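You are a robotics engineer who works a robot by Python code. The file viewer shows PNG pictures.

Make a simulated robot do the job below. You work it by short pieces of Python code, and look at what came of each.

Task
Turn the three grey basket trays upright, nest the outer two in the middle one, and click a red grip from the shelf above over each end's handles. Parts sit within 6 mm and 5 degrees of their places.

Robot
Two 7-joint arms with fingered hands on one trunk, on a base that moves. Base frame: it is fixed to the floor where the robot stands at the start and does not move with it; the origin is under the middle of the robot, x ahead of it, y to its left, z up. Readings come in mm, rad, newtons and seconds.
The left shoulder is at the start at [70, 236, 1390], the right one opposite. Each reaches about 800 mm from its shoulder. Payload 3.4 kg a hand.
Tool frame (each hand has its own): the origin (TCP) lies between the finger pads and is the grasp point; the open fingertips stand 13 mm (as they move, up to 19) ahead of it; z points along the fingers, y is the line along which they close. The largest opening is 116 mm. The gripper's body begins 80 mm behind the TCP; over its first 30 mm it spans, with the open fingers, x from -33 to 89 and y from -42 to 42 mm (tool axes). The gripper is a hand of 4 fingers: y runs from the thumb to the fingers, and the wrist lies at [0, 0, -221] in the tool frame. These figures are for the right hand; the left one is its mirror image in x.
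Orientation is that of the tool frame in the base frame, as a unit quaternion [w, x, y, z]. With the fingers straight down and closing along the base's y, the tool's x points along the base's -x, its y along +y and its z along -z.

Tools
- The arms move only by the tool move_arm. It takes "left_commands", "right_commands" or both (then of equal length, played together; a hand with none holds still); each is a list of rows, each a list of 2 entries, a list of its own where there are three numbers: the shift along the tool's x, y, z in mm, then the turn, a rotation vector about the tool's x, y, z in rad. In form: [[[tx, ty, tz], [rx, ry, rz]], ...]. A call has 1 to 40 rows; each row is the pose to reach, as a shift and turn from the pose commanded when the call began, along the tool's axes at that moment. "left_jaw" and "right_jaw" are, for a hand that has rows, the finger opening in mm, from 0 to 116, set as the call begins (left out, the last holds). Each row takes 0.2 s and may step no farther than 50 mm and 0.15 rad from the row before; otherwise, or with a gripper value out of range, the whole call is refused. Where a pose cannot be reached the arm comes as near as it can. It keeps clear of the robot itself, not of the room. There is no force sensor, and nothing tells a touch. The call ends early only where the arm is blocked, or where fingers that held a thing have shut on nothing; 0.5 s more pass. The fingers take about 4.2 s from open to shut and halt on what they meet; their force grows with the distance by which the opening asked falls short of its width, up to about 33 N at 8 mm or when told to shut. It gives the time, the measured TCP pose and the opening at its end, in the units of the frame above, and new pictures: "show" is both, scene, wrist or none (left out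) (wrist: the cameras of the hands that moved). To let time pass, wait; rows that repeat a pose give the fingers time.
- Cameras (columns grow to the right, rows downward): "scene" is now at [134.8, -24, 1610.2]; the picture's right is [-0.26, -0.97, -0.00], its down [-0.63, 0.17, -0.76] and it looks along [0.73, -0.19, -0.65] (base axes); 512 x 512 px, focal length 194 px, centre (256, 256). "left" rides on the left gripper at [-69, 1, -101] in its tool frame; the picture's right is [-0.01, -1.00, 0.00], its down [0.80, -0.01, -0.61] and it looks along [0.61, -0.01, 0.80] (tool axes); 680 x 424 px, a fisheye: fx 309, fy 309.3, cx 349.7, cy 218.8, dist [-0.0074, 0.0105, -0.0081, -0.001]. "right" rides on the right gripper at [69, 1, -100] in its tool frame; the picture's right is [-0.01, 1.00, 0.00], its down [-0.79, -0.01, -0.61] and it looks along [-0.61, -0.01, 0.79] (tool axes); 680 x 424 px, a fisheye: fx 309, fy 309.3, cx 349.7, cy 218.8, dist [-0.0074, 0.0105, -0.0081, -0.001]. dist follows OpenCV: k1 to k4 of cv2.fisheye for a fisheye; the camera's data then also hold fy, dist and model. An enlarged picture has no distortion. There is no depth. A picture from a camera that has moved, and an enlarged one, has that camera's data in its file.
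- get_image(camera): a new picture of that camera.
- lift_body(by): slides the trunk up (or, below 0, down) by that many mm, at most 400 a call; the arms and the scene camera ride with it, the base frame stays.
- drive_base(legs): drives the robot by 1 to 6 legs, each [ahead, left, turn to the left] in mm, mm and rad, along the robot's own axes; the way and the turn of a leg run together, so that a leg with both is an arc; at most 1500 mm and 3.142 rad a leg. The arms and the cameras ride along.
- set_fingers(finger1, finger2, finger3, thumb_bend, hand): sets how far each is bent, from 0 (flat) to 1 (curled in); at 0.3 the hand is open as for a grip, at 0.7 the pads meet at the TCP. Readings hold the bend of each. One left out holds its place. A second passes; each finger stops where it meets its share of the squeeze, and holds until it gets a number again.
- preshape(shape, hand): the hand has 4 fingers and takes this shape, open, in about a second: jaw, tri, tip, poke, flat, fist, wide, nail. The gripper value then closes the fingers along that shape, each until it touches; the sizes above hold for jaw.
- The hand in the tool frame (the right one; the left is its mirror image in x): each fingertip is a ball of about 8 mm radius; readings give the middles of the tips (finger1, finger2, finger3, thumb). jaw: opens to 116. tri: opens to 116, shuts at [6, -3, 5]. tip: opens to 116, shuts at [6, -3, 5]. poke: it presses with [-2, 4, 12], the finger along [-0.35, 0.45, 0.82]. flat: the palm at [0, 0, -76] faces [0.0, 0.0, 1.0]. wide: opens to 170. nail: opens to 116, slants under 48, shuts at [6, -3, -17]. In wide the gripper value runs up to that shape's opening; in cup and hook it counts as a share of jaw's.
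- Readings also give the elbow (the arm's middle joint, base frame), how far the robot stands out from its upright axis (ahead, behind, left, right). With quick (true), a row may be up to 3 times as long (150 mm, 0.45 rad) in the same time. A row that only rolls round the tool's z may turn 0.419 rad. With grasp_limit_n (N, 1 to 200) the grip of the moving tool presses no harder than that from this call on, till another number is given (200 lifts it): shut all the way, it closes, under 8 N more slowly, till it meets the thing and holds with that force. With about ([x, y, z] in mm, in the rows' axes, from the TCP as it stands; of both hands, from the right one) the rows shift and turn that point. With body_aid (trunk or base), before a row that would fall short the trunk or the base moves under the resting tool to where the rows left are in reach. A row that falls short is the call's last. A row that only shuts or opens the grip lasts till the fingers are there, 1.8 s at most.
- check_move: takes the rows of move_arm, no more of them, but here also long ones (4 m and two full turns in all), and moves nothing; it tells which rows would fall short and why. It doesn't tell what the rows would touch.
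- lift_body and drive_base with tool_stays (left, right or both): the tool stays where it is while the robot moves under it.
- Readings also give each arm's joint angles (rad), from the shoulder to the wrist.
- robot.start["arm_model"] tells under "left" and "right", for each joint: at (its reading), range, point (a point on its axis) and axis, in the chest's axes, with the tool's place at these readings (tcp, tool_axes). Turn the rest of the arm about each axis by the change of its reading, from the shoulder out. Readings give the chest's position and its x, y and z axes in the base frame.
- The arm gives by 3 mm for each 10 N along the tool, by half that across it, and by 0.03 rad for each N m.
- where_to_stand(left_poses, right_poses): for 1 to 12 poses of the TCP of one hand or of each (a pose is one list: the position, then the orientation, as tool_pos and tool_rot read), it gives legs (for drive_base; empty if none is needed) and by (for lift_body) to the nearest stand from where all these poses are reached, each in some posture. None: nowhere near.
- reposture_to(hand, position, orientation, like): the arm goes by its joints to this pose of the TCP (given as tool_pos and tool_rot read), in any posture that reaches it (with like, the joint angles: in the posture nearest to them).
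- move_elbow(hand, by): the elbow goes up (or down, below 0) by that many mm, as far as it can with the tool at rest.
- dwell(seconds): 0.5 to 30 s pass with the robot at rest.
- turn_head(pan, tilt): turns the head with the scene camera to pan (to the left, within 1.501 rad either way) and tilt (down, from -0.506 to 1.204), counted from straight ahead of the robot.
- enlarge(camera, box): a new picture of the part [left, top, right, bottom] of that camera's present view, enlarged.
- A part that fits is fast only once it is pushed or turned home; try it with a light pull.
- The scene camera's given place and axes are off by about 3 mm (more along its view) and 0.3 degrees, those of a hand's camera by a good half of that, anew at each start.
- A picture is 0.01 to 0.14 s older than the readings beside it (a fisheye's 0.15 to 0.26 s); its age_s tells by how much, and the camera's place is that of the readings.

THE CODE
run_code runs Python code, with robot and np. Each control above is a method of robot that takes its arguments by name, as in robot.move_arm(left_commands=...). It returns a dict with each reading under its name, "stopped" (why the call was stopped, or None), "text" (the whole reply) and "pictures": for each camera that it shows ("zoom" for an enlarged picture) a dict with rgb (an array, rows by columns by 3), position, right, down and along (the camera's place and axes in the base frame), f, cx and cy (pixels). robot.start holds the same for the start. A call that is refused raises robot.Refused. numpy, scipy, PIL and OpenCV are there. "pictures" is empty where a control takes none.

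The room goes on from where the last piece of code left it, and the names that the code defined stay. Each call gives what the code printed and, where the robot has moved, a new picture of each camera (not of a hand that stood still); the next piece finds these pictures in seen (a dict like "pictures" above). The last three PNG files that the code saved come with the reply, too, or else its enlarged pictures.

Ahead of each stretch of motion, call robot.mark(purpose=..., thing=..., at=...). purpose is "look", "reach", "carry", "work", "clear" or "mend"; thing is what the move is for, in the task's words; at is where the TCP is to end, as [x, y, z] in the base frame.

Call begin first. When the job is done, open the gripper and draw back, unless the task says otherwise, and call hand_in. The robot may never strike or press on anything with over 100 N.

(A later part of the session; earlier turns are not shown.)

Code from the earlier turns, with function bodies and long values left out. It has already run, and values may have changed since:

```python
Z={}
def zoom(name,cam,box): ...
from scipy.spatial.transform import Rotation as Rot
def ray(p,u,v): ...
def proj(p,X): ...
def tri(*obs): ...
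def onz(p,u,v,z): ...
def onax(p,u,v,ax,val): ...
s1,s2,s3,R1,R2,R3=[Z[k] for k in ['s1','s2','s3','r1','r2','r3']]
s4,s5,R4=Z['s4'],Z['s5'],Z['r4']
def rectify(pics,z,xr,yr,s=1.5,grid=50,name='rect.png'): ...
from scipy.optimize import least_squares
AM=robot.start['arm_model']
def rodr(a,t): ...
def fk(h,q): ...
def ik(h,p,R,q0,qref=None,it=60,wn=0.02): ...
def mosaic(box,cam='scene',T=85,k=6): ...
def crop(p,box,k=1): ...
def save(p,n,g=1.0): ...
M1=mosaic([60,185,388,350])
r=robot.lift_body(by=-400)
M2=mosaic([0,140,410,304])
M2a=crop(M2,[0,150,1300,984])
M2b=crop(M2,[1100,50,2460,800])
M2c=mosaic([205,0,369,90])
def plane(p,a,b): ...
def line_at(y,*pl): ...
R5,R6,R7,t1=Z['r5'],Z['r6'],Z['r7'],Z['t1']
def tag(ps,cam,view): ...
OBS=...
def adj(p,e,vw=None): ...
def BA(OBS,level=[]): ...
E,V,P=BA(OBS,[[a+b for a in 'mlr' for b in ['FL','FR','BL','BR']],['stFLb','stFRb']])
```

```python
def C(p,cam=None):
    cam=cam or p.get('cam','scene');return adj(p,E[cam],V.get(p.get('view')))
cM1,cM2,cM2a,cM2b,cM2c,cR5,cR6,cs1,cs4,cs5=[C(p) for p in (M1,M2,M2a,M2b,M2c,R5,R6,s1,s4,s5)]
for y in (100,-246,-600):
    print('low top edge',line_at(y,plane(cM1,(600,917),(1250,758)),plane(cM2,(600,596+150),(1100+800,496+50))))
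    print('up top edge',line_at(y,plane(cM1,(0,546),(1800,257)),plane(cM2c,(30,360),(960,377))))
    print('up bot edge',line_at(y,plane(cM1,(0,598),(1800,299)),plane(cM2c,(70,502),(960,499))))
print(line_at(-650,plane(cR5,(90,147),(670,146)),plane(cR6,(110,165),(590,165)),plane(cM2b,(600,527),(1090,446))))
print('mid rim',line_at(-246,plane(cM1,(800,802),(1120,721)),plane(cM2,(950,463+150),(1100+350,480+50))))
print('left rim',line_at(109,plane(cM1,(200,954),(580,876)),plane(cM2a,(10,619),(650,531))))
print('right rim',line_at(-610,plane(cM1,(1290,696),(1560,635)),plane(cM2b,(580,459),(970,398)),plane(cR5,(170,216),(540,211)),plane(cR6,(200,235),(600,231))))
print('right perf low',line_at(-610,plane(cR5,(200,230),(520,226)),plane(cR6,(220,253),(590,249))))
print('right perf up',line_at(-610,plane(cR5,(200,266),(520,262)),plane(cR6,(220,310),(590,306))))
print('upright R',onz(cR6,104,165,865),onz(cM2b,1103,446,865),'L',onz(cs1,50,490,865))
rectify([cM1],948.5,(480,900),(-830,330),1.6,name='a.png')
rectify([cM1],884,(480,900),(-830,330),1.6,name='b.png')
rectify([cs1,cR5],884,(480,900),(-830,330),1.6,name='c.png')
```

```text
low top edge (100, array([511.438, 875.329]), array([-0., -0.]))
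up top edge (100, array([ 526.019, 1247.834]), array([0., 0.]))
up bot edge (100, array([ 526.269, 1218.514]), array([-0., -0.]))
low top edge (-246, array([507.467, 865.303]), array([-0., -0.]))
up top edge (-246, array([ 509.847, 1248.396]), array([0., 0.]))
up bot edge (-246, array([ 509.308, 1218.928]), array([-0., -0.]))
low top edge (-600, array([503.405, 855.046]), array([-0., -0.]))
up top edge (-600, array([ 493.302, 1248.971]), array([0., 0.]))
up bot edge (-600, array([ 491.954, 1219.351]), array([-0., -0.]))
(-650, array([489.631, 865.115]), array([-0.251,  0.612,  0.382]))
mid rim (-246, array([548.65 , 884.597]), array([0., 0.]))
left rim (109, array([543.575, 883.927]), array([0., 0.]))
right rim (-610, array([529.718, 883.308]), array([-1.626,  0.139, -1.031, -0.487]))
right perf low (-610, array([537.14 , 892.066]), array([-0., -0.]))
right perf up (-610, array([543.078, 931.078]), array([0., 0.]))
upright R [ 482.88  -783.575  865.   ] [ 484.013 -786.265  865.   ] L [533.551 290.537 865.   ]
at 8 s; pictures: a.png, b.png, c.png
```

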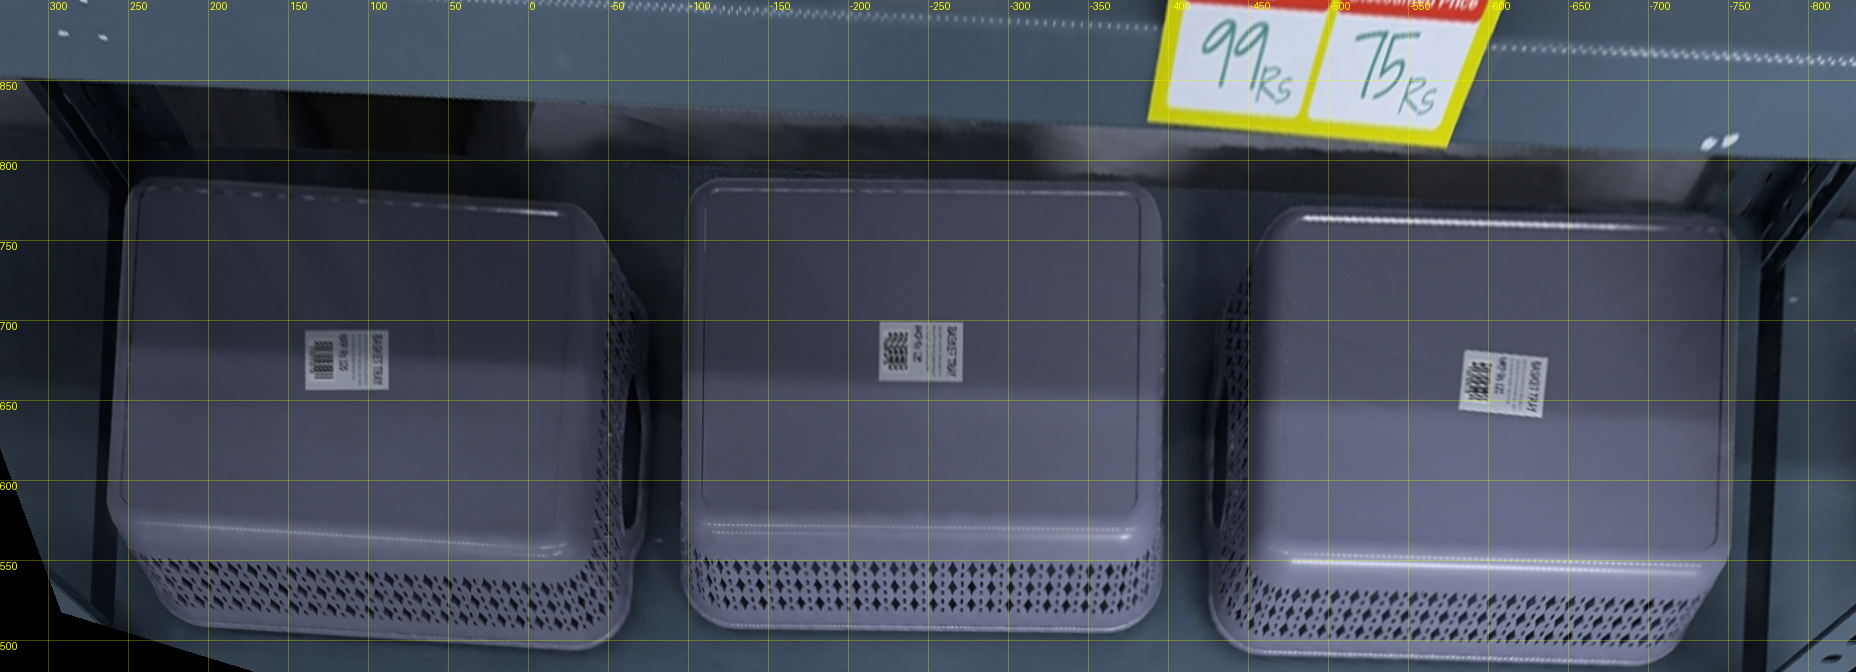

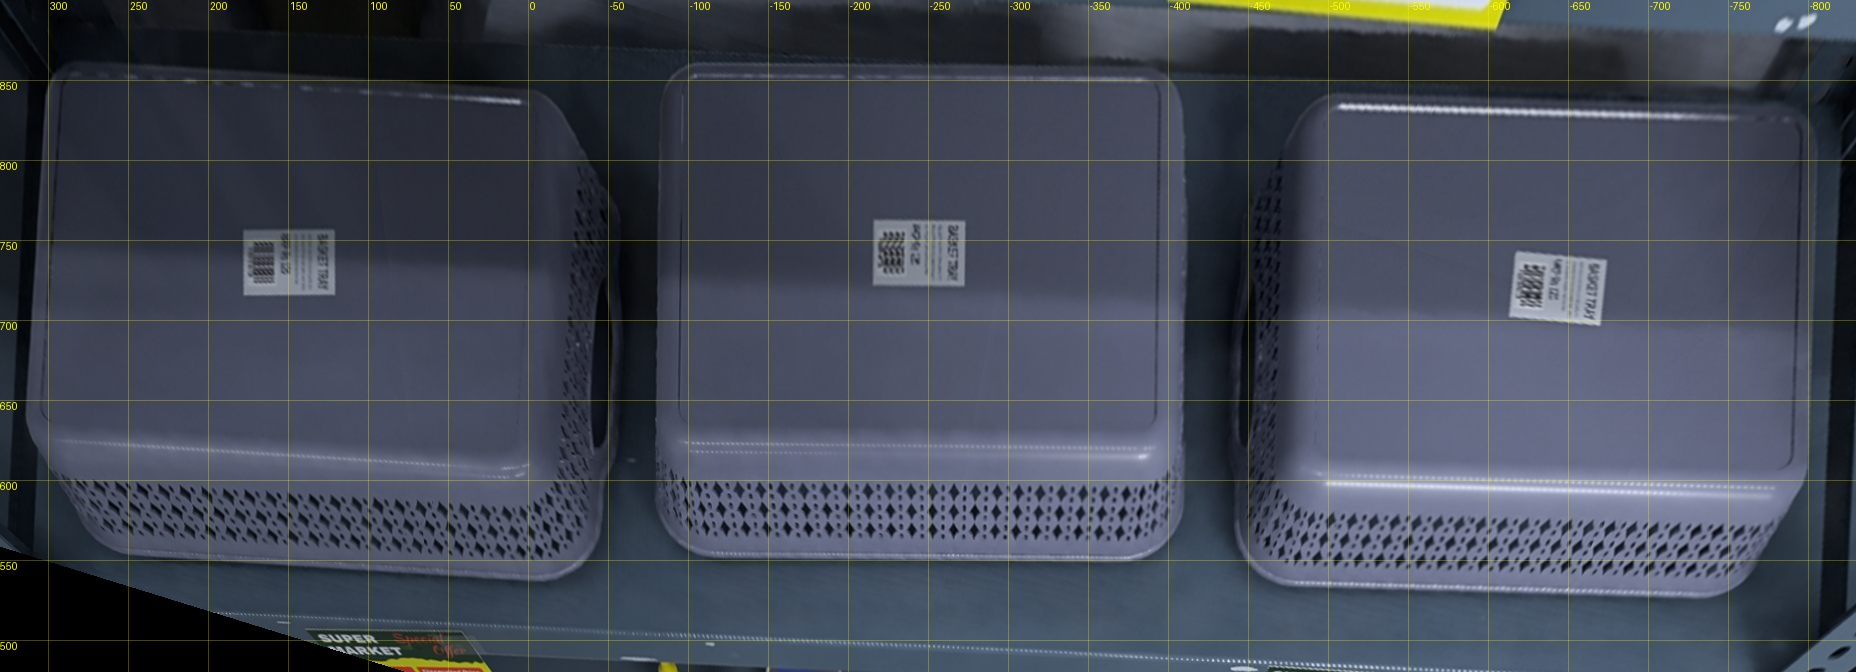

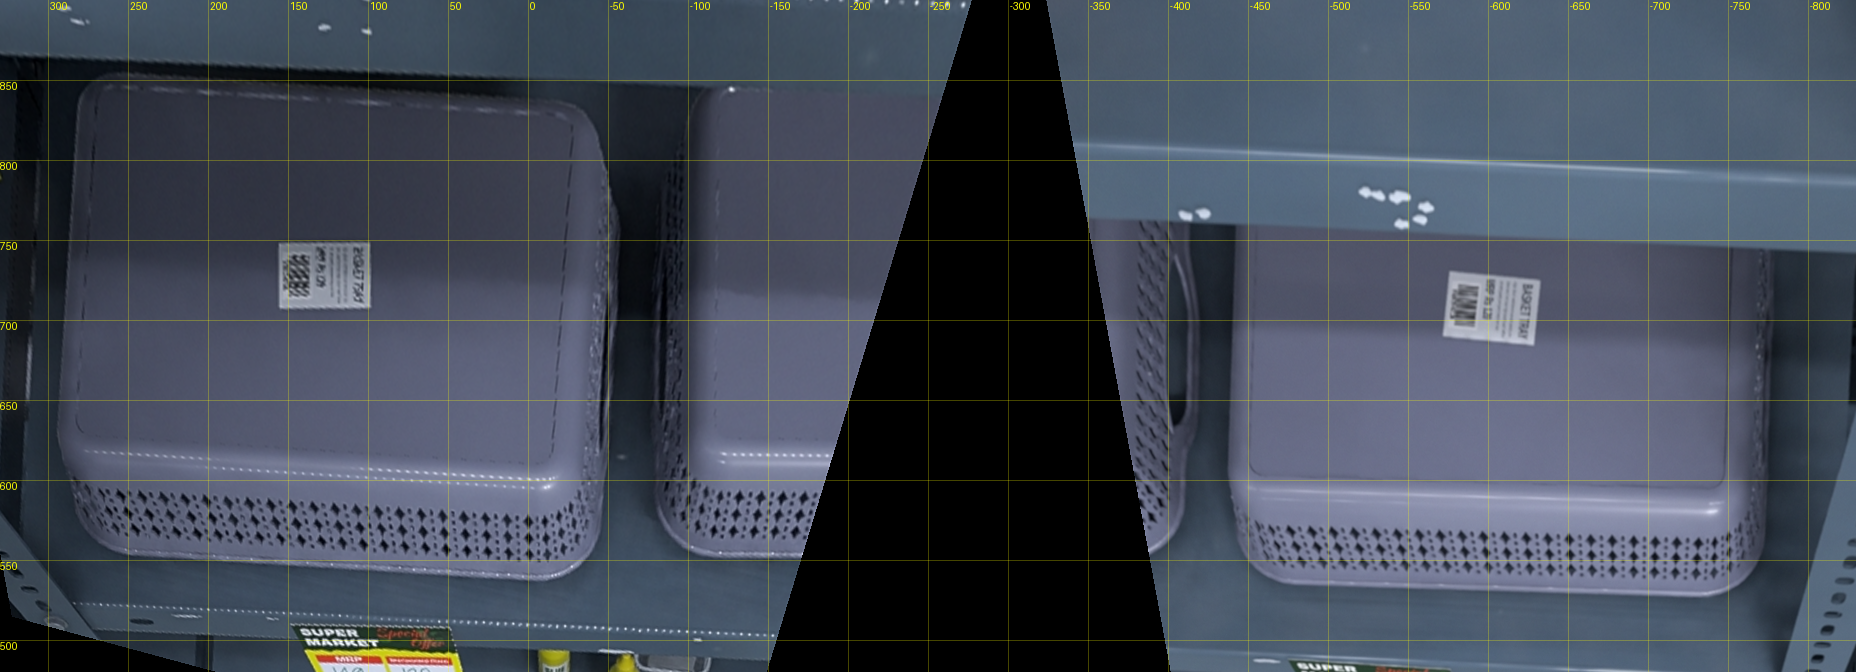

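```python
last=r
Rx=lambda a:rodr([1,0,0],np.radians(a));Ry=lambda a:rodr([0,1,0],np.radians(a));Rz=lambda a:rodr([0,0,1],np.radians(a))
RF=np.array([[0,1,0],[0,0,1],[1,0,0]],float).T  # forward, tool y up
def quat(R):
    q=Rot.from_matrix(R).as_quat();return [float(q[3]),float(q[0]),float(q[1]),float(q[2])]
def mat(q):return Rot.from_quat([q[1],q[2],q[3],q[0]]).as_matrix()
def chest(st=None):
    st=st or last;return np.array(st['chest position']),np.array(st['chest axes']).T
def ikw(h,p,R,q0,ch=None,**k):
    c,A=ch or chest();q,e1,e2,pts=ik(h,A.T@(np.array(p,float)-c),A.T@R,q0,**k);return q,e1,e2,pts@A.T+c
def sim(h,path,q0,every=3,ch=None,**k):
    q=q0
    for i,(p,R) in enumerate(path):
        q,e1,e2,pts=ikw(h,p,R,q,ch=ch,**k)
        if i%every==0 or i==len(path)-1 or e1>2 or e2>.02:print(i,np.round(p),q.round(2),round(e1,1),round(e2,2),'elb',pts[3].round(),'wr',pts[5].round())
    return q
RP=Ry(-81)@RF
for roll0 in (0,180):
  for sg in (-1,1):
    print('roll0',roll0,'sg',sg)
    R0_=RP@Rz(roll0)
    path=[(np.array([437,-245,905.]),R0_),(np.array([437,-245,1000.]),R0_),(np.array([330,-300,1020.]),R0_)]
    for s in np.linspace(0,1,13):path.append((np.array([230,-400,1020.]),Rx(sg*180*s)@R0_))
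    path+=[(np.array([400,-300,1000.]),Rx(180)@R0_),(np.array([470,-245,910.]),Rx(180)@R0_)]
    sim('right',path,[0.3,0.3,0,1.2,0,1.5,2.8 if roll0 else 0],every=2)
```

```text
roll0 0 sg -1
0 [ 437. -245.  905.] [ 0.63 -0.28 -0.55  0.62  0.2   1.71 -0.51] 0.0 0.0 elb [ 155. -385.  796.] wr [ 402. -245.  686.]
2 [ 330. -300. 1020.] [ 0.26  0.15 -0.71  1.8   0.41  1.14 -0.78] 0.0 0.0 elb [  70. -493.  732.] wr [ 295. -300.  801.]
4 [ 230. -400. 1020.] [-0.2   0.75 -0.41  2.33  0.48  1.11 -0.71] 0.0 0.0 elb [ -42. -646.  781.] wr [ 195. -457.  809.]
6 [ 230. -400. 1020.] [-0.56  1.2   0.16  2.4   0.49  1.02 -0.59] 0.0 0.0 elb [ -57. -724.  895.] wr [ 195. -555.  865.]
8 [ 230. -400. 1020.] [-0.63  1.07  0.69  2.41 -0.17  0.92  0.22] 0.0 0.0 elb [ -80. -714.  883.] wr [ 195. -611.  963.]
10 [ 230. -400. 1020.] [-0.45  1.27  0.9   2.36 -0.54  1.09  0.72] 0.0 0.0 elb [ -40. -735.  928.] wr [ 195. -611. 1077.]
12 [ 230. -400. 1020.] [-0.27  1.66  0.96  2.27 -0.65  1.3   0.94] 0.0 0.0 elb [  -2. -739. 1033.] wr [ 195. -555. 1175.]
14 [ 230. -400. 1020.] [-0.17  2.13  0.95  2.16 -0.67  1.46  0.99] 0.0 0.0 elb [  15. -689. 1150.] wr [ 195. -457. 1231.]
16 [ 400. -300. 1000.] [-0.95  2.57  1.46  1.44 -1.15  1.68  1.04] 78.0 0.21 elb [ 175. -600. 1130.] wr [ 378. -396. 1230.]
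17 [ 470. -245.  910.] [-1.15  2.57  1.44  1.3  -1.33  1.54  1.05] 171.6 0.38 elb [ 199. -601. 1086.] wr [ 445. -433. 1153.]
roll0 0 sg 1
0 [ 437. -245.  905.] [ 0.63 -0.28 -0.55  0.62  0.2   1.71 -0.51] 0.0 0.0 elb [ 155. -385.  796.] wr [ 402. -245.  686.]
2 [ 330. -300. 1020.] [ 0.26  0.15 -0.71  1.8   0.41  1.14 -0.78] 0.0 0.0 elb [  70. -493.  732.] wr [ 295. -300.  801.]
4 [ 230. -400. 1020.] [-0.1   0.3  -0.65  2.22  0.5   1.26 -0.8 ] 0.0 0.0 elb [ -28. -532.  723.] wr [ 195. -343.  809.]
6 [ 230. -400. 1020.] [ 0.02 -0.05 -0.83  2.11  0.63  1.49 -0.95] 0.0 0.0 elb [   6. -434.  719.] wr [ 195. -245.  865.]
8 [ 230. -400. 1020.] [ 0.29 -0.3  -0.92  2.03  0.84  1.83 -1.13] 0.0 0.0 elb [  71. -368.  751.] wr [ 195. -189.  963.]
10 [ 230. -400. 1020.] [ 0.56 -0.4  -0.81  1.97  0.97  2.01 -1.24] 28.2 0.26 elb [ 129. -347.  794.] wr [ 217. -194. 1042.]
11 [ 230. -400. 1020.] [ 0.71 -0.4  -0.69  1.93  0.99  2.01 -1.29] 65.3 0.5 elb [ 160. -351.  819.] wr [ 241. -213. 1079.]
12 [ 230. -400. 1020.] [ 0.92 -0.4  -0.52  1.87  0.97  2.01 -1.37] 115.6 0.73 elb [ 194. -356.  861.] wr [ 263. -244. 1137.]
13 [ 230. -400. 1020.] [ 1.18 -0.4  -0.31  1.79  0.86  2.01 -1.52] 175.4 0.91 elb [ 223. -362.  921.] wr [ 269. -295. 1215.]
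14 [ 230. -400. 1020.] [ 1.42 -0.4  -0.06  1.75  0.69  2.01 -1.71] 226.9 1.0 elb [ 235. -369.  981.] wr [ 250. -364. 1285.]
15 [ 230. -400. 1020.] [ 1.59 -0.4   0.18  1.79  0.54  2.01 -1.87] 256.2 1.0 elb [ 236. -375. 1022.] wr [ 216. -440. 1319.]
16 [ 400. -300. 1000.] [ 1.45 -0.4   0.3   1.6   1.47  2.01 -0.74] 337.2 0.9 elb [ 239. -378.  986.] wr [ 327. -456. 1267.]
17 [ 470. -245.  910.] [ 1.23 -0.4  -0.06  1.1   2.86  2.01  0.3 ] 91.2 0.25 elb [ 229. -368.  932.] wr [ 453. -297. 1126.]
roll0 180 sg -1
0 [ 437. -245.  905.] [ 0.67 -0.23 -0.71  0.62  0.37  1.72  2.58] 0.0 0.0 elb [ 161. -394.  798.] wr [ 402. -245.  686.]
2 [ 330. -300. 1020.] [ 0.44  0.31 -0.92  1.8   0.68  1.25  2.17] 0.0 0.0 elb [ 105. -534.  755.] wr [ 295. -300.  801.]
4 [ 230. -400. 1020.] [ 0.12  1.05 -0.77  2.33  0.76  1.3   2.14] 0.0 0.0 elb [   9. -696.  840.] wr [ 195. -457.  809.]
6 [ 230. -400. 1020.] [ 0.11  1.63 -0.65  2.4   0.83  1.26  2.21] 0.0 0.0 elb [  -8. -743.  993.] wr [ 195. -555.  865.]
8 [ 230. -400. 1020.] [ 0.23  2.19 -0.59  2.41  0.84  1.25  2.36] 0.0 0.0 elb [ -39. -700. 1138.] wr [ 195. -611.  963.]
10 [ 230. -400. 1020.] [ 0.43  2.43 -0.44  2.36  0.58  1.12  2.76] 0.0 0.0 elb [ -88. -653. 1183.] wr [ 195. -611. 1077.]
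12 [ 230. -400. 1020.] [ 0.45  2.57 -0.14  2.27  0.31  1.12  3.  ] 10.5 0.15 elb [-100. -617. 1207.] wr [ 197. -562. 1168.]
13 [ 230. -400. 1020.] [0.45 2.57 0.01 2.23 0.2  1.15 3.  ] 24.2 0.35 elb [-101. -614. 1209.] wr [ 193. -534. 1200.]
14 [ 230. -400. 1020.] [0.46 2.57 0.15 2.19 0.08 1.18 3.  ] 36.6 0.54 elb [-104. -611. 1210.] wr [ 181. -504. 1230.]
15 [ 230. -400. 1020.] [ 0.47  2.57  0.29  2.17 -0.06  1.22  3.  ] 48.1 0.71 elb [-109. -607. 1211.] wr [ 161. -472. 1254.]
16 [ 400. -300. 1000.] [-0.13  2.57  0.38  1.72 -0.1   0.95  3.  ] 114.5 0.71 elb [  31. -610. 1220.] wr [ 321. -516. 1229.]
17 [ 470. -245.  910.] [-0.42  2.57  0.29  1.68  0.04  0.64  3.  ] 190.8 0.72 elb [  94. -614. 1193.] wr [ 382. -549. 1116.]
roll0 180 sg 1
0 [ 437. -245.  905.] [ 0.67 -0.23 -0.71  0.62  0.37  1.72  2.58] 0.0 0.0 elb [ 161. -394.  798.] wr [ 402. -245.  686.]
2 [ 330. -300. 1020.] [ 0.44  0.31 -0.92  1.8   0.68  1.25  2.17] 0.0 0.0 elb [ 105. -534.  755.] wr [ 295. -300.  801.]
4 [ 230. -400. 1020.] [ 0.14  0.53 -0.87  2.22  0.74  1.43  2.09] 0.0 0.0 elb [  27. -590.  749.] wr [ 195. -343.  809.]
6 [ 230. -400. 1020.] [ 0.14  0.05 -0.9   2.11  0.73  1.58  2.08] 0.0 0.0 elb [  36. -462.  721.] wr [ 195. -245.  865.]
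8 [ 230. -400. 1020.] [ 0.3  -0.29 -0.92  2.03  0.85  1.85  2.  ] 0.0 0.0 elb [  74. -371.  751.] wr [ 195. -189.  963.]
10 [ 230. -400. 1020.] [ 0.56 -0.4  -0.81  1.97  0.97  2.01  1.91] 28.2 0.26 elb [ 129. -347.  794.] wr [ 217. -194. 1042.]
11 [ 230. -400. 1020.] [ 0.71 -0.4  -0.69  1.93  0.99  2.01  1.85] 65.3 0.5 elb [ 160. -351.  819.] wr [ 241. -213. 1079.]
12 [ 230. -400. 1020.] [ 0.92 -0.4  -0.52  1.87  0.97  2.01  1.77] 115.6 0.73 elb [ 194. -356.  861.] wr [ 263. -244. 1137.]
13 [ 230. -400. 1020.] [ 1.18 -0.4  -0.31  1.79  0.86  2.01  1.62] 175.4 0.91 elb [ 223. -362.  921.] wr [ 269. -295. 1215.]
14 [ 230. -400. 1020.] [ 1.42 -0.4  -0.06  1.75  0.69  2.01  1.43] 226.8 1.0 elb [ 235. -369.  981.] wr [ 249. -364. 1285.]
15 [ 230. -400. 1020.] [ 1.59 -0.4   0.18  1.79  0.54  2.01  1.27] 256.0 1.0 elb [ 236. -375. 1022.] wr [ 216. -440. 1319.]
16 [ 400. -300. 1000.] [ 1.45 -0.4   0.3   1.6   1.47  2.01  2.4 ] 337.3 0.9 elb [ 239. -378.  986.] wr [ 326. -456. 1267.]
17 [ 470. -245.  910.] [ 1.21 -0.4   0.17  1.19  2.46  2.01  3.  ] 187.8 0.3 elb [ 230. -374.  927.] wr [ 461. -370. 1125.]
at 8 s; pictures: none, as the robot has not moved
```

```python
SY=-0.047;RS=rodr([0,0,1],SY);SO=np.array([509.,-246,0])
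def toS(X):return (np.array(X,float)-SO)@RS
def frS(X):return np.array(X,float)@RS.T+SO
def sdbox(X,lo,hi):
    lo=np.array(lo,float);hi=np.array(hi,float);d=np.abs(X-(lo+hi)/2)-(hi-lo)/2
    return np.linalg.norm(np.maximum(d,0),axis=-1)+np.minimum(d.max(-1),0)
BOX=[([0,-1500,835],[380,1500,865]),([0,-1500,1219],[380,1500,1250]),([-8,-200,1222],[0,-85,1304]),([-2,-625,0],[38,-538,2000]),([-2,536,0],[38,625,2000]),([0,-1500,450],[380,1500,560]),([370,-1500,0],[500,1500,2000]),([0,-1500,1603],[380,1500,1635])]
def sdenv(X,extra=[]):
    S=toS(X);return np.min([sdbox(S,*b) for b in BOX+extra],0)
def sdbody(X,ch):
    c,A=ch;L=(X-c)@A
    return np.min([sdbox(L,[-100,-120,-330],[95,120,40])-50,np.linalg.norm(L-[60,0,230],axis=-1)-115,sdbox(L,[-250,-90,-1500],[-60,90,0])],0)
def fkv(h,Q,ch):
    # vectorised fk: Q (n,7)
    m=AM[h];n=len(Q);R=np.tile(np.eye(3),(n,1,1));t=np.zeros((n,3));pts=[]
    for i in range(7):
        p=np.array(m['point'][i]);pts.append(R@p+t)
        a=np.array(m['axis'][i]);a=a/np.linalg.norm(a)
        Ri=Rot.from_rotvec(np.outer(Q[:,i]-m['at'][i],a)).as_matrix();t=t+np.einsum('nij,nj->ni',R,p-Ri@p);R=R@Ri
    c,A=ch
    return (R@np.array(m['tcp'])+t)@A.T+c,A@R@np.array(m['tool_axes']).T,np.stack(pts,1)@A.T+c
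def traypts():
    # upright tray frame, origin at centre of bottom
    o=[]
    for hx,hy,z,rr in((130.5,164,65,35),(118,151,5,25)):
        for sx in(-1,1):
            for sy in(-1,1):
                for a in(0,45,90):o.append([sx*(hx-rr+rr*np.cos(np.radians(a))),sy*(hy-rr+rr*np.sin(np.radians(a))),z])
            for y in(-65,0,65):o.append([sx*hx,y,z])
            for x in(-48,0,48):o.append([x,sx*hy,z])
    for sy in(-1,1):
        for x in(-45,0,45):o.append([x,sy*167,83])
    return np.array(o)
TP=traypts()
def armsph(h,Pp,R,pts):
    sx=1 if h=='right' else -1
    loc=np.array([[0,0,-221],[0,0,-160],[0,0,-105],[sx*70,0,-110],[0,0,-45]]);rad=[48,45,48,22,36]
    S=[Pp[:,None]+np.einsum('nij,kj->nki',R,loc)]
    S.append(np.stack([pts[:,3]*(1-a)+pts[:,5]*a for a in(0,.25,.5,.75)],1));rad+=[55,50,50,50]
    return np.concatenate(S,1),np.array(rad)
def optpath(h,keys,Q0,tl,ch,extra=[],free=(2,-2),qs=None,margin=25,nfev=60,wt=1.0):
    rg=np.array(AM[h]['range']);N=len(Q0)
    def f(x):
        Q=x.reshape(N,7);Pp,R,pts=fkv(h,Q,ch);r=[]
        for i,(p,Rk) in keys.items():
            r+=[(Pp[i]-p)/2,Rot.from_matrix(Rk@R[i].T).as_rotvec()*100]
        if qs is not None:r.append((Q[0]-qs)*20)
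        r+=[(np.diff(Q,axis=0)*[1.5,1.5,1.5,1,.7,.7,.5]).ravel(),np.diff(Q,2,axis=0).ravel()*3,np.diff(Pp,axis=0).ravel()/120*wt,np.diff(R,axis=0).ravel()*1.0]
        r.append(np.maximum(0,np.maximum(Q-rg[:,1],rg[:,0]-Q)+0.25).ravel()*8)
        r.append(np.maximum(0,Q[:,1]-1.0)*5)
        S,rad=armsph(h,Pp,R,pts)
        r.append(np.maximum(0,margin+rad-sdenv(S)).ravel()/10);r.append(np.maximum(0,margin+10+rad-sdbody(S,ch)).ravel()/10)
        if tl is not None:
            T=Pp[:,None]+np.einsum('nij,kj->nki',R,tl)
            r.append(np.maximum(0,margin-sdenv(T[free[0]:free[1]],extra)).ravel()/10);r.append(np.maximum(0,2*margin-sdbody(T,ch)).ravel()/10)
        return np.concatenate(r)
    s=least_squares(f,np.array(Q0).ravel(),max_nfev=nfev);return s.x.reshape(N,7),s.cost
ch=chest()
RT0=Rx(180);cT=np.array([437+125,-245,948.5]);pG=np.array([437,-245,910.])
tl=(TP@RT0.T+cT-pG)@RP
OTH=[([20,190,865],[290,530,950]),([35,-532,865],[305,-192,950])]
import time;t0=time.time()
N=16;sol={}
for nm,qe in {'A':[1.5,0,-1,1,-2.1,1.9,-.5],'B+':[1.5,0,-1,1,1,-1.9,2.4],'B-':[1.5,0,0,1,0,-1.9,-2.8]}.items():
    keys={0:(pG+[0,0,40],RP),N-1:(np.array([470,-245,945.]),Rx(180)@RP)}
    qa=ikw('right',*keys[0],[.6,-.2,-.6,.8,.3,1.6,-.5])[0];qb=ikw('right',*keys[N-1],qe)
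    print(nm,qb[:3]);qb=qb[0]
    Q0=np.linspace(qa,qb,N);Q0[:,3]+=np.sin(np.linspace(0,np.pi,N))*1.2;Q0[:,0]-=np.sin(np.linspace(0,np.pi,N))*.5
    Q,c=optpath('right',keys,Q0,tl,ch,OTH,nfev=40);sol[nm]=Q;print(nm,c,time.time()-t0)
    Pp,R,pts=fkv('right',Q,ch)
    for i in range(N):print(Q[i].round(2),Pp[i].round(),'z',R[i][:,2].round(2),'y',R[i][:,1].round(2),'wr',pts[i,5].round())
```

```text
A (array([ 1.801,  0.034, -1.315,  0.974, -1.653,  1.82 ,  0.905]), np.float64(3.6071855115972976e-13), np.float64(4.764139950455993e-16))
A 86.80266695582938 4.946009397506714
[ 0.62 -0.16 -0.71  0.91  0.38  1.53 -0.62] [ 437. -245.  950.] z [0.16 0.   0.99] y [-0.99  0.    0.16] wr [ 402. -245.  731.]
[ 0.57 -0.03 -0.72  1.21  0.23  1.48 -0.7 ] [ 379. -254.  995.] z [-0.07  0.08  0.99] y [-0.99  0.07 -0.08] wr [ 395. -272.  775.]
[ 0.58  0.09 -0.72  1.45  0.11  1.46 -0.78] [ 317. -262. 1035.] z [-0.32  0.17  0.93] y [-0.93  0.12 -0.34] wr [ 387. -300.  829.]
[ 0.73  0.2  -0.71  1.59  0.02  1.47 -0.83] [ 263. -271. 1079.] z [-0.58  0.26  0.77] y [-0.76  0.16 -0.63] wr [ 393. -328.  908.]
[ 0.98  0.31 -0.73  1.6  -0.03  1.52 -0.89] [ 237. -280. 1118.] z [-0.78  0.36  0.51] y [-0.49  0.17 -0.86] wr [ 409. -361. 1004.]
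[ 1.35  0.41 -0.79  1.53 -0.08  1.63 -0.95] [ 212. -289. 1163.] z [-0.88  0.46  0.13] y [-0.09  0.11 -0.99] wr [ 406. -392. 1135.]
[ 1.82  0.47 -0.92  1.47 -0.16  1.77 -1.01] [ 162. -292. 1197.] z [-0.78  0.49 -0.4 ] y [ 0.43 -0.04 -0.9 ] wr [ 335. -399. 1285.]
[ 2.34  0.4  -1.15  1.66 -0.4   1.97 -1.06] [ 101. -285. 1135.] z [-0.25  0.08 -0.96] y [ 0.91 -0.31 -0.27] wr [ 157. -303. 1348.]
[ 2.45  0.43 -1.26  1.64 -0.36  1.95 -1.02] [ 103. -287. 1139.] z [-0.23  0.07 -0.97] y [ 0.87 -0.44 -0.23] wr [ 153. -304. 1354.]
[ 2.23  0.29 -1.65  1.32 -0.51  1.76 -0.59] [ 275. -231. 1048.] z [-0.36  0.25 -0.9 ] y [ 0.12 -0.94 -0.31] wr [ 356. -286. 1247.]
[ 2.14  0.09 -1.71  1.13 -0.5   1.71 -0.2 ] [ 300. -174. 1009.] z [-0.41  0.27 -0.87] y [-0.31 -0.94 -0.15] wr [ 391. -235. 1202.]
[ 2.07 -0.05 -1.68  1.01 -0.47  1.72  0.13] [ 285. -132.  996.] z [-0.49  0.27 -0.83] y [-0.54 -0.84  0.04] wr [ 394. -192. 1179.]
[ 1.99 -0.12 -1.64  0.97 -0.5   1.75  0.41] [ 269. -116.  975.] z [-0.57  0.23 -0.79] y [-0.64 -0.73  0.25] wr [ 394. -167. 1150.]
[ 1.93 -0.12 -1.59  0.98 -0.64  1.77  0.62] [ 281. -122.  955.] z [-0.52  0.19 -0.83] y [-0.75 -0.58  0.33] wr [ 396. -165. 1139.]
[ 1.95 -0.03 -1.59  0.97 -0.96  1.74  0.77] [ 370. -172.  942.] z [-0.22  0.16 -0.96] y [-0.94 -0.28  0.17] wr [ 419. -206. 1155.]
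[ 1.96  0.05 -1.61  0.97 -1.36  1.67  0.89] [ 470. -245.  945.] z [ 0.16  0.   -0.99] y [-0.99 -0.   -0.16] wr [ 435. -245. 1164.]
B+ (array([ 1.332, -0.401,  0.243,  1.137, -0.728, -2.007,  3.002]), np.float64(201.70470135441175), np.float64(0.32609081320729183))
B+ 60.46285635297611 9.455349683761597
[ 0.62 -0.16 -0.71  0.91  0.37  1.53 -0.61] [ 437. -245.  950.] z [0.16 0.   0.99] y [-0.99 -0.    0.16] wr [ 402. -245.  731.]
[ 0.55 -0.13 -0.64  1.14  0.38  1.29 -0.35] [ 451. -258.  984.] z [ 0.25 -0.01  0.97] y [-0.93 -0.28  0.23] wr [ 396. -257.  769.]
[ 0.49 -0.09 -0.57  1.35  0.39  1.04 -0.08] [ 460. -274. 1015.] z [0.33 0.01 0.94] y [-0.8  -0.53  0.29] wr [ 387. -277.  806.]
[ 0.43 -0.05 -0.51  1.55  0.39  0.78  0.19] [ 468. -289. 1035.] z [0.43 0.08 0.9 ] y [-0.6  -0.72  0.35] wr [ 373. -306.  836.]
[ 0.37 -0.   -0.45  1.73  0.38  0.51  0.47] [ 473. -302. 1049.] z [0.53 0.15 0.84] y [-0.35 -0.86  0.38] wr [ 356. -336.  864.]
[ 0.33  0.02 -0.39  1.89  0.38  0.25  0.76] [ 472. -312. 1058.] z [0.62 0.23 0.76] y [-0.09 -0.93  0.35] wr [ 335. -362.  891.]
[ 0.3   0.04 -0.34  2.03  0.36  0.    1.05] [ 467. -319. 1063.] z [0.69 0.29 0.66] y [ 0.17 -0.96  0.25] wr [ 314. -383.  916.]
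[ 0.27  0.05 -0.31  2.14  0.34 -0.24  1.36] [ 463. -316. 1052.] z [0.77 0.36 0.54] y [ 0.38 -0.92  0.08] wr [ 294. -395.  933.]
[ 0.27  0.06 -0.3   2.22  0.3  -0.48  1.68] [ 459. -310. 1039.] z [0.82 0.4  0.4 ] y [ 0.49 -0.86 -0.16] wr [ 277. -399.  950.]
[ 0.29  0.04 -0.31  2.28  0.25 -0.71  1.99] [ 456. -305. 1027.] z [0.87 0.42 0.26] y [ 0.49 -0.77 -0.41] wr [ 264. -398.  971.]
[ 0.37 -0.02 -0.3   2.32  0.18 -0.97  2.28] [ 456. -307. 1033.] z [0.91 0.4  0.13] y [ 0.39 -0.67 -0.64] wr [ 255. -395. 1004.]
[ 0.65 -0.13 -0.2   2.24  0.07 -1.24  2.49] [ 476. -348. 1100.] z [0.96 0.27 0.09] y [ 0.23 -0.57 -0.79] wr [ 263. -408. 1080.]
[ 0.93 -0.11 -0.21  1.94 -0.02 -1.54  2.46] [ 530. -363. 1079.] z [ 0.96  0.13 -0.24] y [-0.07 -0.73 -0.68] wr [ 317. -391. 1132.]
[ 1.04 -0.16 -0.15  1.56 -0.11 -1.73  2.55] [ 575. -390.  981.] z [ 0.77 -0.01 -0.63] y [-0.48 -0.66 -0.58] wr [ 403. -388. 1122.]
[ 1.2  -0.31  0.04  1.24 -0.32 -1.84  2.8 ] [ 576. -385.  957.] z [ 0.57 -0.05 -0.82] y [-0.77 -0.37 -0.52] wr [ 450. -374. 1139.]
[ 1.4  -0.72  0.36  0.97 -0.68 -2.13  3.29] [ 470. -245.  945.] z [ 0.16  0.   -0.99] y [-0.99 -0.   -0.16] wr [ 436. -246. 1164.]
B- (array([ 1.669, -0.02 , -1.061,  0.973,  1.219, -1.946, -2.266]), np.float64(2.2212275087469757e-13), np.float64(4.804568719594993e-16))
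B- 3.0736599058271787 13.956965208053589
[ 0.68 -0.1  -0.87  0.91  0.54  1.56 -0.68] [ 437. -245.  950.] z [0.16 0.   0.99] y [-0.99  0.    0.16] wr [ 402. -245.  731.]
[ 0.66 -0.04 -0.9   1.12  0.5   1.42 -0.8 ] [ 411. -224.  990.] z [0.1  0.07 0.99] y [-0.99  0.03  0.1 ] wr [ 389. -238.  770.]
[ 0.65  0.02 -0.92  1.33  0.47  1.27 -0.91] [ 380. -204. 1025.] z [0.05 0.15 0.99] y [-1.    0.06  0.04] wr [ 368. -236.  806.]
[ 0.63  0.09 -0.96  1.52  0.44  1.09 -1.01] [ 351. -182. 1040.] z [0.05 0.26 0.96] y [-0.99  0.1   0.02] wr [ 341. -240.  827.]
[ 0.61  0.17 -0.99  1.7   0.43  0.89 -1.09] [ 325. -159. 1047.] z [0.06 0.4  0.91] y [-0.99  0.14 -0.  ] wr [ 312. -248.  845.]
[ 0.62  0.24 -1.02  1.86  0.42  0.67 -1.16] [ 302. -139. 1050.] z [0.07 0.54 0.84] y [-0.98  0.18 -0.03] wr [ 286. -258.  864.]
[ 0.65  0.3  -1.03  2.    0.42  0.44 -1.21] [ 280. -121. 1057.] z [0.07 0.67 0.74] y [-0.97  0.21 -0.1 ] wr [ 264. -270.  893.]
[ 0.72  0.35 -1.04  2.12  0.45  0.2  -1.24] [ 268. -107. 1060.] z [0.1  0.79 0.61] y [-0.96  0.24 -0.15] wr [ 247. -281.  925.]
[ 0.8   0.39 -1.03  2.21  0.51 -0.06 -1.27] [ 266.  -96. 1054.] z [0.15 0.88 0.44] y [-0.95  0.26 -0.2 ] wr [ 234. -291.  955.]
[ 0.92  0.42 -1.03  2.26  0.6  -0.33 -1.3 ] [ 269.  -87. 1043.] z [0.21 0.95 0.25] y [-0.93  0.27 -0.25] wr [ 224. -297.  988.]
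[ 1.05  0.42 -1.04  2.26  0.73 -0.61 -1.34] [ 285.  -85. 1017.] z [0.28 0.96 0.  ] y [-0.92  0.27 -0.3 ] wr [ 222. -297. 1017.]
[ 1.21  0.4  -1.06  2.2   0.9  -0.88 -1.42] [307. -90. 991.] z [ 0.35  0.9  -0.27] y [-0.9   0.24 -0.36] wr [ 229. -289. 1050.]
[ 1.39  0.35 -1.07  2.03  1.08 -1.14 -1.54] [ 350. -110.  979.] z [ 0.42  0.75 -0.51] y [-0.88  0.21 -0.42] wr [ 256. -275. 1093.]
[ 1.57  0.27 -1.12  1.76  1.26 -1.38 -1.72] [ 396. -140.  969.] z [ 0.43  0.52 -0.74] y [-0.89  0.13 -0.43] wr [ 301. -255. 1133.]
[ 1.72  0.17 -1.24  1.4   1.43 -1.59 -1.96] [ 440. -185.  951.] z [ 0.33  0.25 -0.91] y [-0.94  0.04 -0.33] wr [ 367. -239. 1153.]
[ 1.84  0.04 -1.4   0.97  1.57 -1.78 -2.24] [ 470. -245.  945.] z [ 0.16  0.   -0.99] y [-0.99  0.   -0.16] wr [ 435. -245. 1164.]
at 8 s; pictures: none, as the robot has not moved
```

```python
from scipy.interpolate import CubicSpline, PchipInterpolator
from scipy.spatial.transform import Slerp
def meas(h,st=None):
    st=st or last;return np.array(st[h+'_tool_pos'],float),mat(st[h+'_tool_rot'])
CMD={h:meas(h) for h in('left','right')}
def ang(A,B):return np.linalg.norm(Rot.from_matrix(A@B.T).as_rotvec())
def dense(way,step=45,rs=0.135):
    Pw=np.array([w[0] for w in way],float);Rw=[w[1] for w in way]
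    d=[max(np.hypot(np.linalg.norm(Pw[i+1]-Pw[i])/step,ang(Rw[i],Rw[i+1])/rs),1e-3) for i in range(len(way)-1)]
    t=np.r_[0,np.cumsum(d)];u=np.linspace(0,t[-1],600)
    q=Rot.from_matrix(np.array(Rw)).as_quat()
    for i in range(1,len(q)):
        if q[i]@q[i-1]<0:q[i]*=-1
    return PchipInterpolator(t,Pw)(u),Rot.from_quat(PchipInterpolator(t,q)(u))
def plan(way,n=None,step=42,rs=0.13,ramp=2.0):
    Pd,Rd=dense(way)
    ds=np.maximum(np.linalg.norm(np.diff(Pd,axis=0),axis=1)/step,(Rd[1:]*Rd[:-1].inv()).magnitude()/rs)+1e-9
    s=np.r_[0,np.cumsum(ds)];nmin=int(np.ceil(s[-1]+ramp));n=max(n or 0,nmin)
    k=np.arange(n)+.5;v=np.minimum(1,np.minimum(k,n-k)/max(ramp,1e-3));c=np.cumsum(v)/v.sum()*s[-1]
    idx=np.clip(np.round(np.interp(c,s,np.arange(len(s)))).astype(int),0,len(s)-1)
    return [(Pd[i],Rd[int(i)].as_matrix()) for i in idx]
def rows(h,path):
    p0,R0=CMD[h];return [[(R0.T@(p-p0)).round(2).tolist(),Rot.from_matrix(R0.T@R).as_rotvec().round(4).tolist()] for p,R in path]
def report(hs=('left','right')):
    print('t',last['time'],'stopped',last['stopped'],'chest',last['chest position'])
    for h in hs:
        p,R=meas(h);print(h,p,'err',(p-CMD[h][0]).round(1),Rot.from_matrix(R@CMD[h][1].T).as_rotvec().round(3),'w',last[h+'_width'],'q',last[h+'_joint angles'],'elb',last[h+'_elbow'])
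def play(paths,**kw):
    global last
    n=max(len(p) for p in paths.values())
    paths={h:p+[p[-1]]*(n-len(p)) for h,p in paths.items()}
    last=robot.move_arm(**{h+'_commands':rows(h,p) for h,p in paths.items()},**kw)
    for h,p in paths.items():CMD[h]=(np.array(p[-1][0],float),p[-1][1])
    report(list(paths))
    if last['stopped']:
        print(last['text'])
        for h in paths:CMD[h]=meas(h)
    return last
def go(n=None,step=42,rs=0.13,left=None,right=None,**kw):
    W={h:[CMD[h]]+w for h,w in(('left',left),('right',right)) if w}
    n=max([n or 0]+[len(plan(w,None,step,rs)) for w in W.values()])
    return play({h:plan(w,n,step,rs) for h,w in W.items()},**kw)
def chk(h,way,sub=1):
    p=plan([CMD[h]]+way);p=p[::-1][::sub][::-1]
    print(len(p),robot.check_move(**{h+'_commands':rows(h,p)})['text'])
def qnow(h):return np.array(last[h+'_joint angles'])
# left: drag pose, camera up
RD=Rz(-1)@Ry(30)@RF@Rz(-90);print(RD.T)
tipL=np.array([19.2,0,5.]);pD=np.array([675,-245.3,948.5+8])-RD@tipL;print(pD)
chk('left',[(pD+[-120,0,50],RD),(pD+[0,0,15],RD)])
sim('left',plan([CMD['left'],(pD+[-120,0,50],RD),(pD+[0,0,15],RD)]),qnow('left'),every=2)
for tgt in ([350,-330,850],[415,-245,830]):
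    qb=ikw('right',tgt,RP,[.6,-.1,-.85,1,.5,1.6,-.7]);print(qb[:3])
    Q=np.linspace(qnow('right'),qb[0],11);Pp,R,pts=fkv('right',Q,chest());print(Pp.round())
```

```text
[[-0.5    0.009 -0.866]
 [ 0.017  1.     0.   ]
 [ 0.866 -0.015 -0.5  ]]
[ 680.269 -245.392  975.628]
16 every row is in reach
left fingertips at the last pose, as now bent (base frame): [[694.0, -180.0, 1003.0], [675.0, -179.0, 970.0], [673.0, -311.0, 970.0], [692.0, -312.0, 1003.0]]
0 [ 268. -246. 1110.] [ 2.53  0.16 -1.66  1.27 -0.7   1.88 -0.36] 0.0 0.0 elb [ 156.   15. 1213.] wr [ 261. -246. 1331.]
2 [ 292. -246. 1103.] [ 2.56  0.21 -1.67  1.41 -0.86  1.75 -0.34] 0.0 0.0 elb [ 148.   28. 1218.] wr [ 239. -245. 1317.]
4 [ 329. -246. 1092.] [ 2.52  0.27 -1.63  1.56 -1.13  1.65 -0.26] 0.0 0.0 elb [ 157.   43. 1209.] wr [ 225. -244. 1288.]
6 [ 380. -246. 1078.] [ 2.43  0.3  -1.64  1.7  -1.45  1.54 -0.18] 0.0 0.0 elb [ 174.   52. 1193.] wr [ 232. -243. 1243.]
8 [ 453. -245. 1056.] [ 2.3   0.31 -1.71  1.72 -1.8   1.42 -0.12] 0.0 0.0 elb [ 200.   53. 1167.] wr [ 274. -242. 1187.]
10 [ 529. -245. 1035.] [ 2.17  0.27 -1.78  1.56 -2.02  1.28 -0.15] 0.0 0.0 elb [ 225.   41. 1138.] wr [ 338. -242. 1147.]
12 [ 605. -245. 1013.] [ 2.03  0.16 -1.8   1.25 -2.07  1.13 -0.29] 0.0 0.0 elb [ 245.   12. 1106.] wr [ 413. -242. 1123.]
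14 [ 671. -245.  993.] [ 1.89 -0.02 -1.78  0.79 -2.05  0.98 -0.52] 0.0 0.0 elb [ 255.  -38. 1071.] wr [ 479. -242. 1104.]
15 [ 680. -245.  991.] [ 1.87 -0.06 -1.77  0.7  -2.04  0.95 -0.57] 0.0 0.0 elb [ 255.  -50. 1064.] wr [ 489. -242. 1101.]
(array([ 0.298,  0.144, -0.786,  1.185,  0.414,  1.699, -0.609]), np.float64(2.4116620165382783e-13), np.float64(3.6486231879622336e-16))
[[ 230. -689. 1139.]
 [ 238. -705. 1079.]
 [ 249. -705. 1020.]
 [ 263. -690.  966.]
 [ 278. -662.  919.]
 [ 294. -623.  881.]
 [ 310. -576.  852.]
 [ 324. -522.  834.]
 [ 337. -462.  827.]
 [ 346. -398.  832.]
 [ 350. -330.  850.]]
(array([ 0.639, -0.261, -0.845,  0.4  ,  0.441,  1.901, -0.562]), np.float64(12.779591711094362), np.float64(0.06607172916135272))
[[ 230. -689. 1139.]
 [ 234. -722. 1090.]
 [ 246. -740. 1034.]
 [ 266. -740.  975.]
 [ 293. -721.  917.]
 [ 325. -682.  863.]
 [ 358. -622.  821.]
 [ 388. -542.  793.]
 [ 409. -447.  785.]
 [ 417. -343.  800.]
 [ 406. -238.  836.]]
at 8 s; pictures: scene
```

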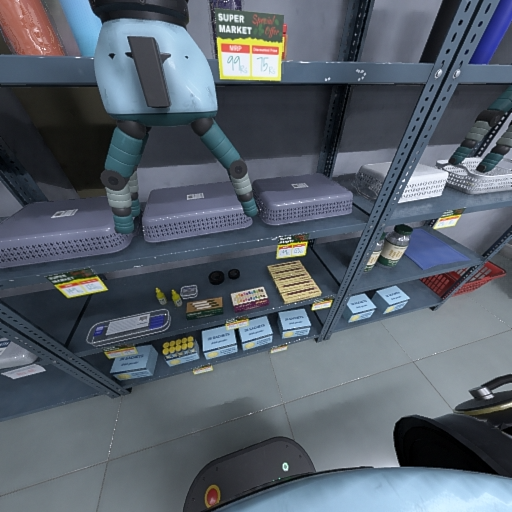

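```python
robot.mark(purpose='reach',thing='middle grey basket tray',at=pD.round().tolist())
go(left=[(pD+[-120,0,45],RD),(pD+[0,0,8],RD)],left_jaw=90)
print(last['left_fingertips'],last['left_bend'])
```

```text
t 12.7 stopped None chest [-79.8, -232.6, 989.3]
left [ 678.6 -245.8  980.8] err [-1.7 -0.4 -2.8] [ 0.001  0.004 -0.005] w 89.8 q [1.944, -0.049, -1.963, 0.764, -1.888, 0.888, -0.494] elb [248.8, -43.6, 1078.5]
[[-18.8, 53.6, 5.1], [18.9, 53.5, 4.4], [19.4, -52.0, 5.4], [-18.8, -52.5, 5.5]] [0.39, 0.39, 0.39, 0.39]
at 13 s; pictures: scene, left
```

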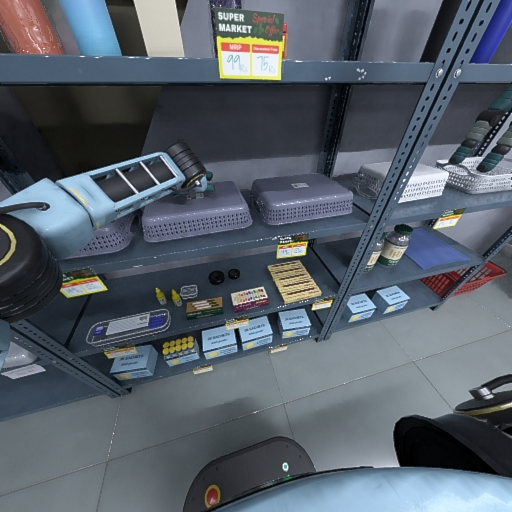

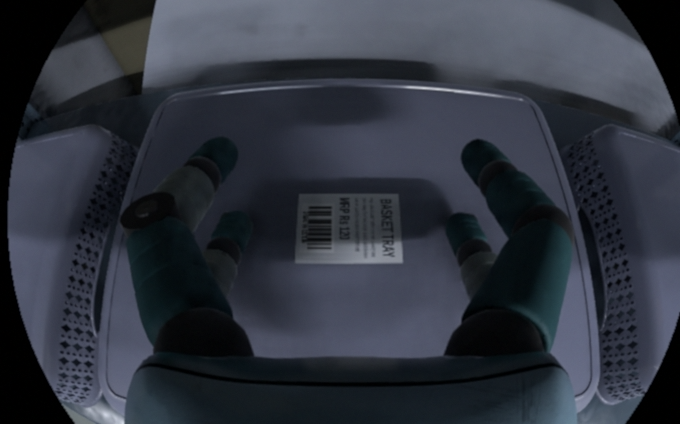

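```python
Lp=seen['left']
print(proj(Lp,[P['mFL'],P['mFR'],P['mBL'],P['mBR']]))
z=zoom('l1','left',[285,165,415,295]);print(proj(z,[P['mFL'],P['mFR'],P['mBL'],P['mBR']]));save(z,'a.png',.7)
p,R=meas('left');print(p+np.array(last['left_fingertips'])@R.T)
```

```text
[[293.147 265.279]
 [402.074 265.132]
 [297.072 194.843]
 [398.424 195.518]]
l1 5.04 times; it has an f, cx and cy of its own (680, 680, 3) {'position': array([ 626.4, -244.3, 1092.1]), 'right': array([-0.018, -1.   ,  0.007]), 'down': array([-0.923,  0.014, -0.383]), 'along': array([ 0.383, -0.013, -0.924]), 'f': 1557.8, 'cx': 338.1, 'cy': 280.0, 'age_s': 0.194}
[[ 47.425 518.666]
 [606.835 517.505]
 [ 69.574 157.879]
 [586.322 161.503]]
[[ 693.67  -192.541  994.539]
 [ 674.074 -192.162  962.326]
 [ 672.331 -297.648  961.255]
 [ 691.647 -298.622  994.2  ]]
at 13 s; pictures: a.png
```

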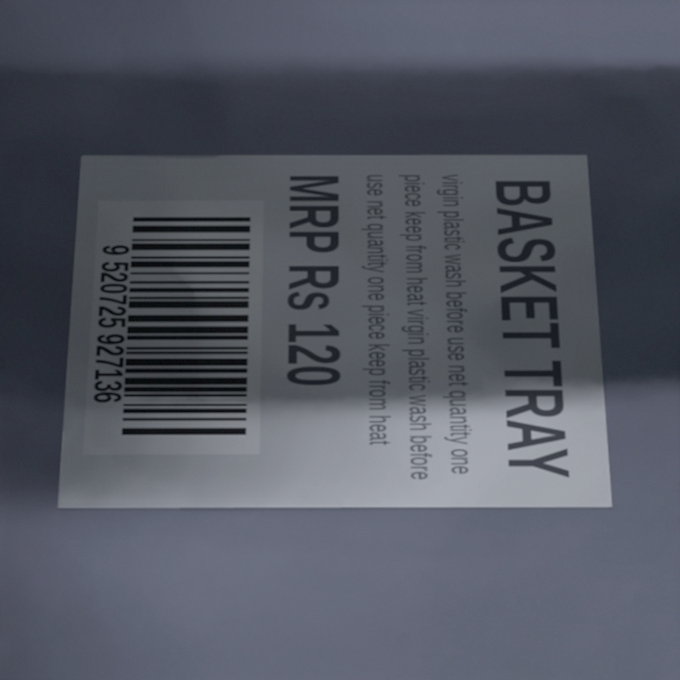

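```python
p0,R0=CMD['left']
robot.mark(purpose='work',thing='middle grey basket tray',at=(p0+[-110,2,-9]).round().tolist())
play({'left':[(p0+[0,0,-6],R0),(p0+[0,0,-9],R0)]})
p,R=meas('left');print(p+np.array(last['left_fingertips'])@R.T,last['left_fingertips'])
```

```text
t 13.4 stopped None chest [-81.9, -231.3, 989.1]
left [ 677.2 -245.4  976.1] err [-3.1 -0.   1.5] [ 0.001 -0.002 -0.005] w 89.7 q [1.937, -0.04, -1.972, 0.782, -1.904, 0.88, -0.473] elb [252.9, -41.0, 1076.1]
[[ 692.185 -192.14   989.928]
 [ 672.788 -191.763  957.595]
 [ 671.052 -297.249  956.52 ]
 [ 690.165 -298.221  989.585]] [[-18.8, 53.6, 5.1], [18.9, 53.5, 4.4], [19.4, -52.0, 5.4], [-18.8, -52.5, 5.5]]
at 13 s; pictures: scene, left
```

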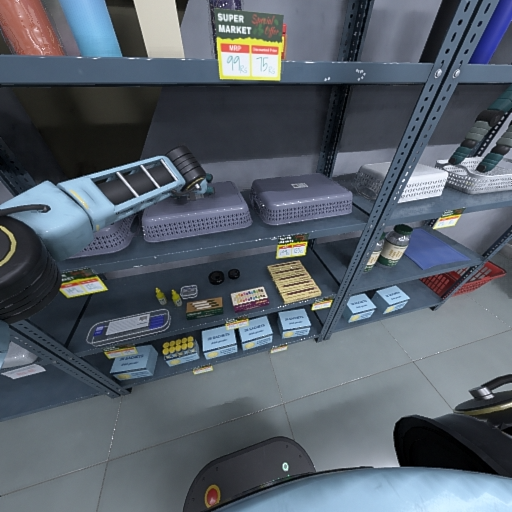

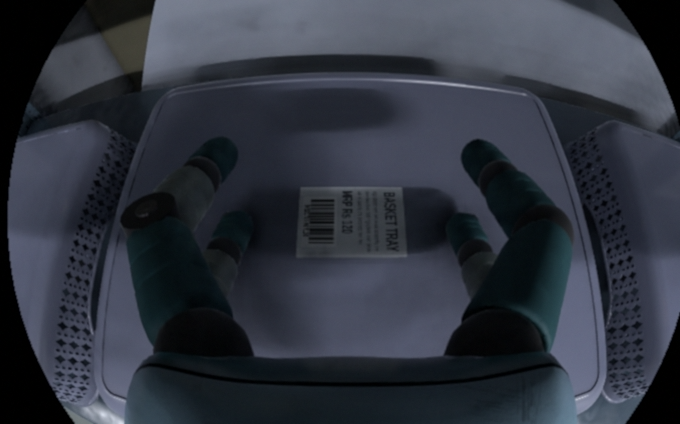

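```python
p0,R0=CMD['left']
go(left=[(p0+[-110,2,0.5],R0)],step=18)
p,R=meas('left');print(p+np.array(last['left_fingertips'])@R.T,last['left_fingertips'])
```

```text
t 15.6 stopped None chest [-82.3, -233.2, 990.0]
left [ 568.1 -242.8  974.2] err [-2.2  0.6 -0.9] [-0.     0.002 -0.006] w 89.7 q [2.18, 0.201, -2.021, 1.51, -2.032, 1.063, -0.03] elb [226.3, 24.5, 1132.1]
[[ 583.187 -189.532  987.886]
 [ 563.678 -189.19   955.62 ]
 [ 561.831 -294.676  954.729]
 [ 581.058 -295.611  987.729]] [[-18.8, 53.6, 5.1], [18.9, 53.5, 4.4], [19.4, -52.0, 5.4], [-18.8, -52.5, 5.5]]
at 16 s; pictures: scene, left
```

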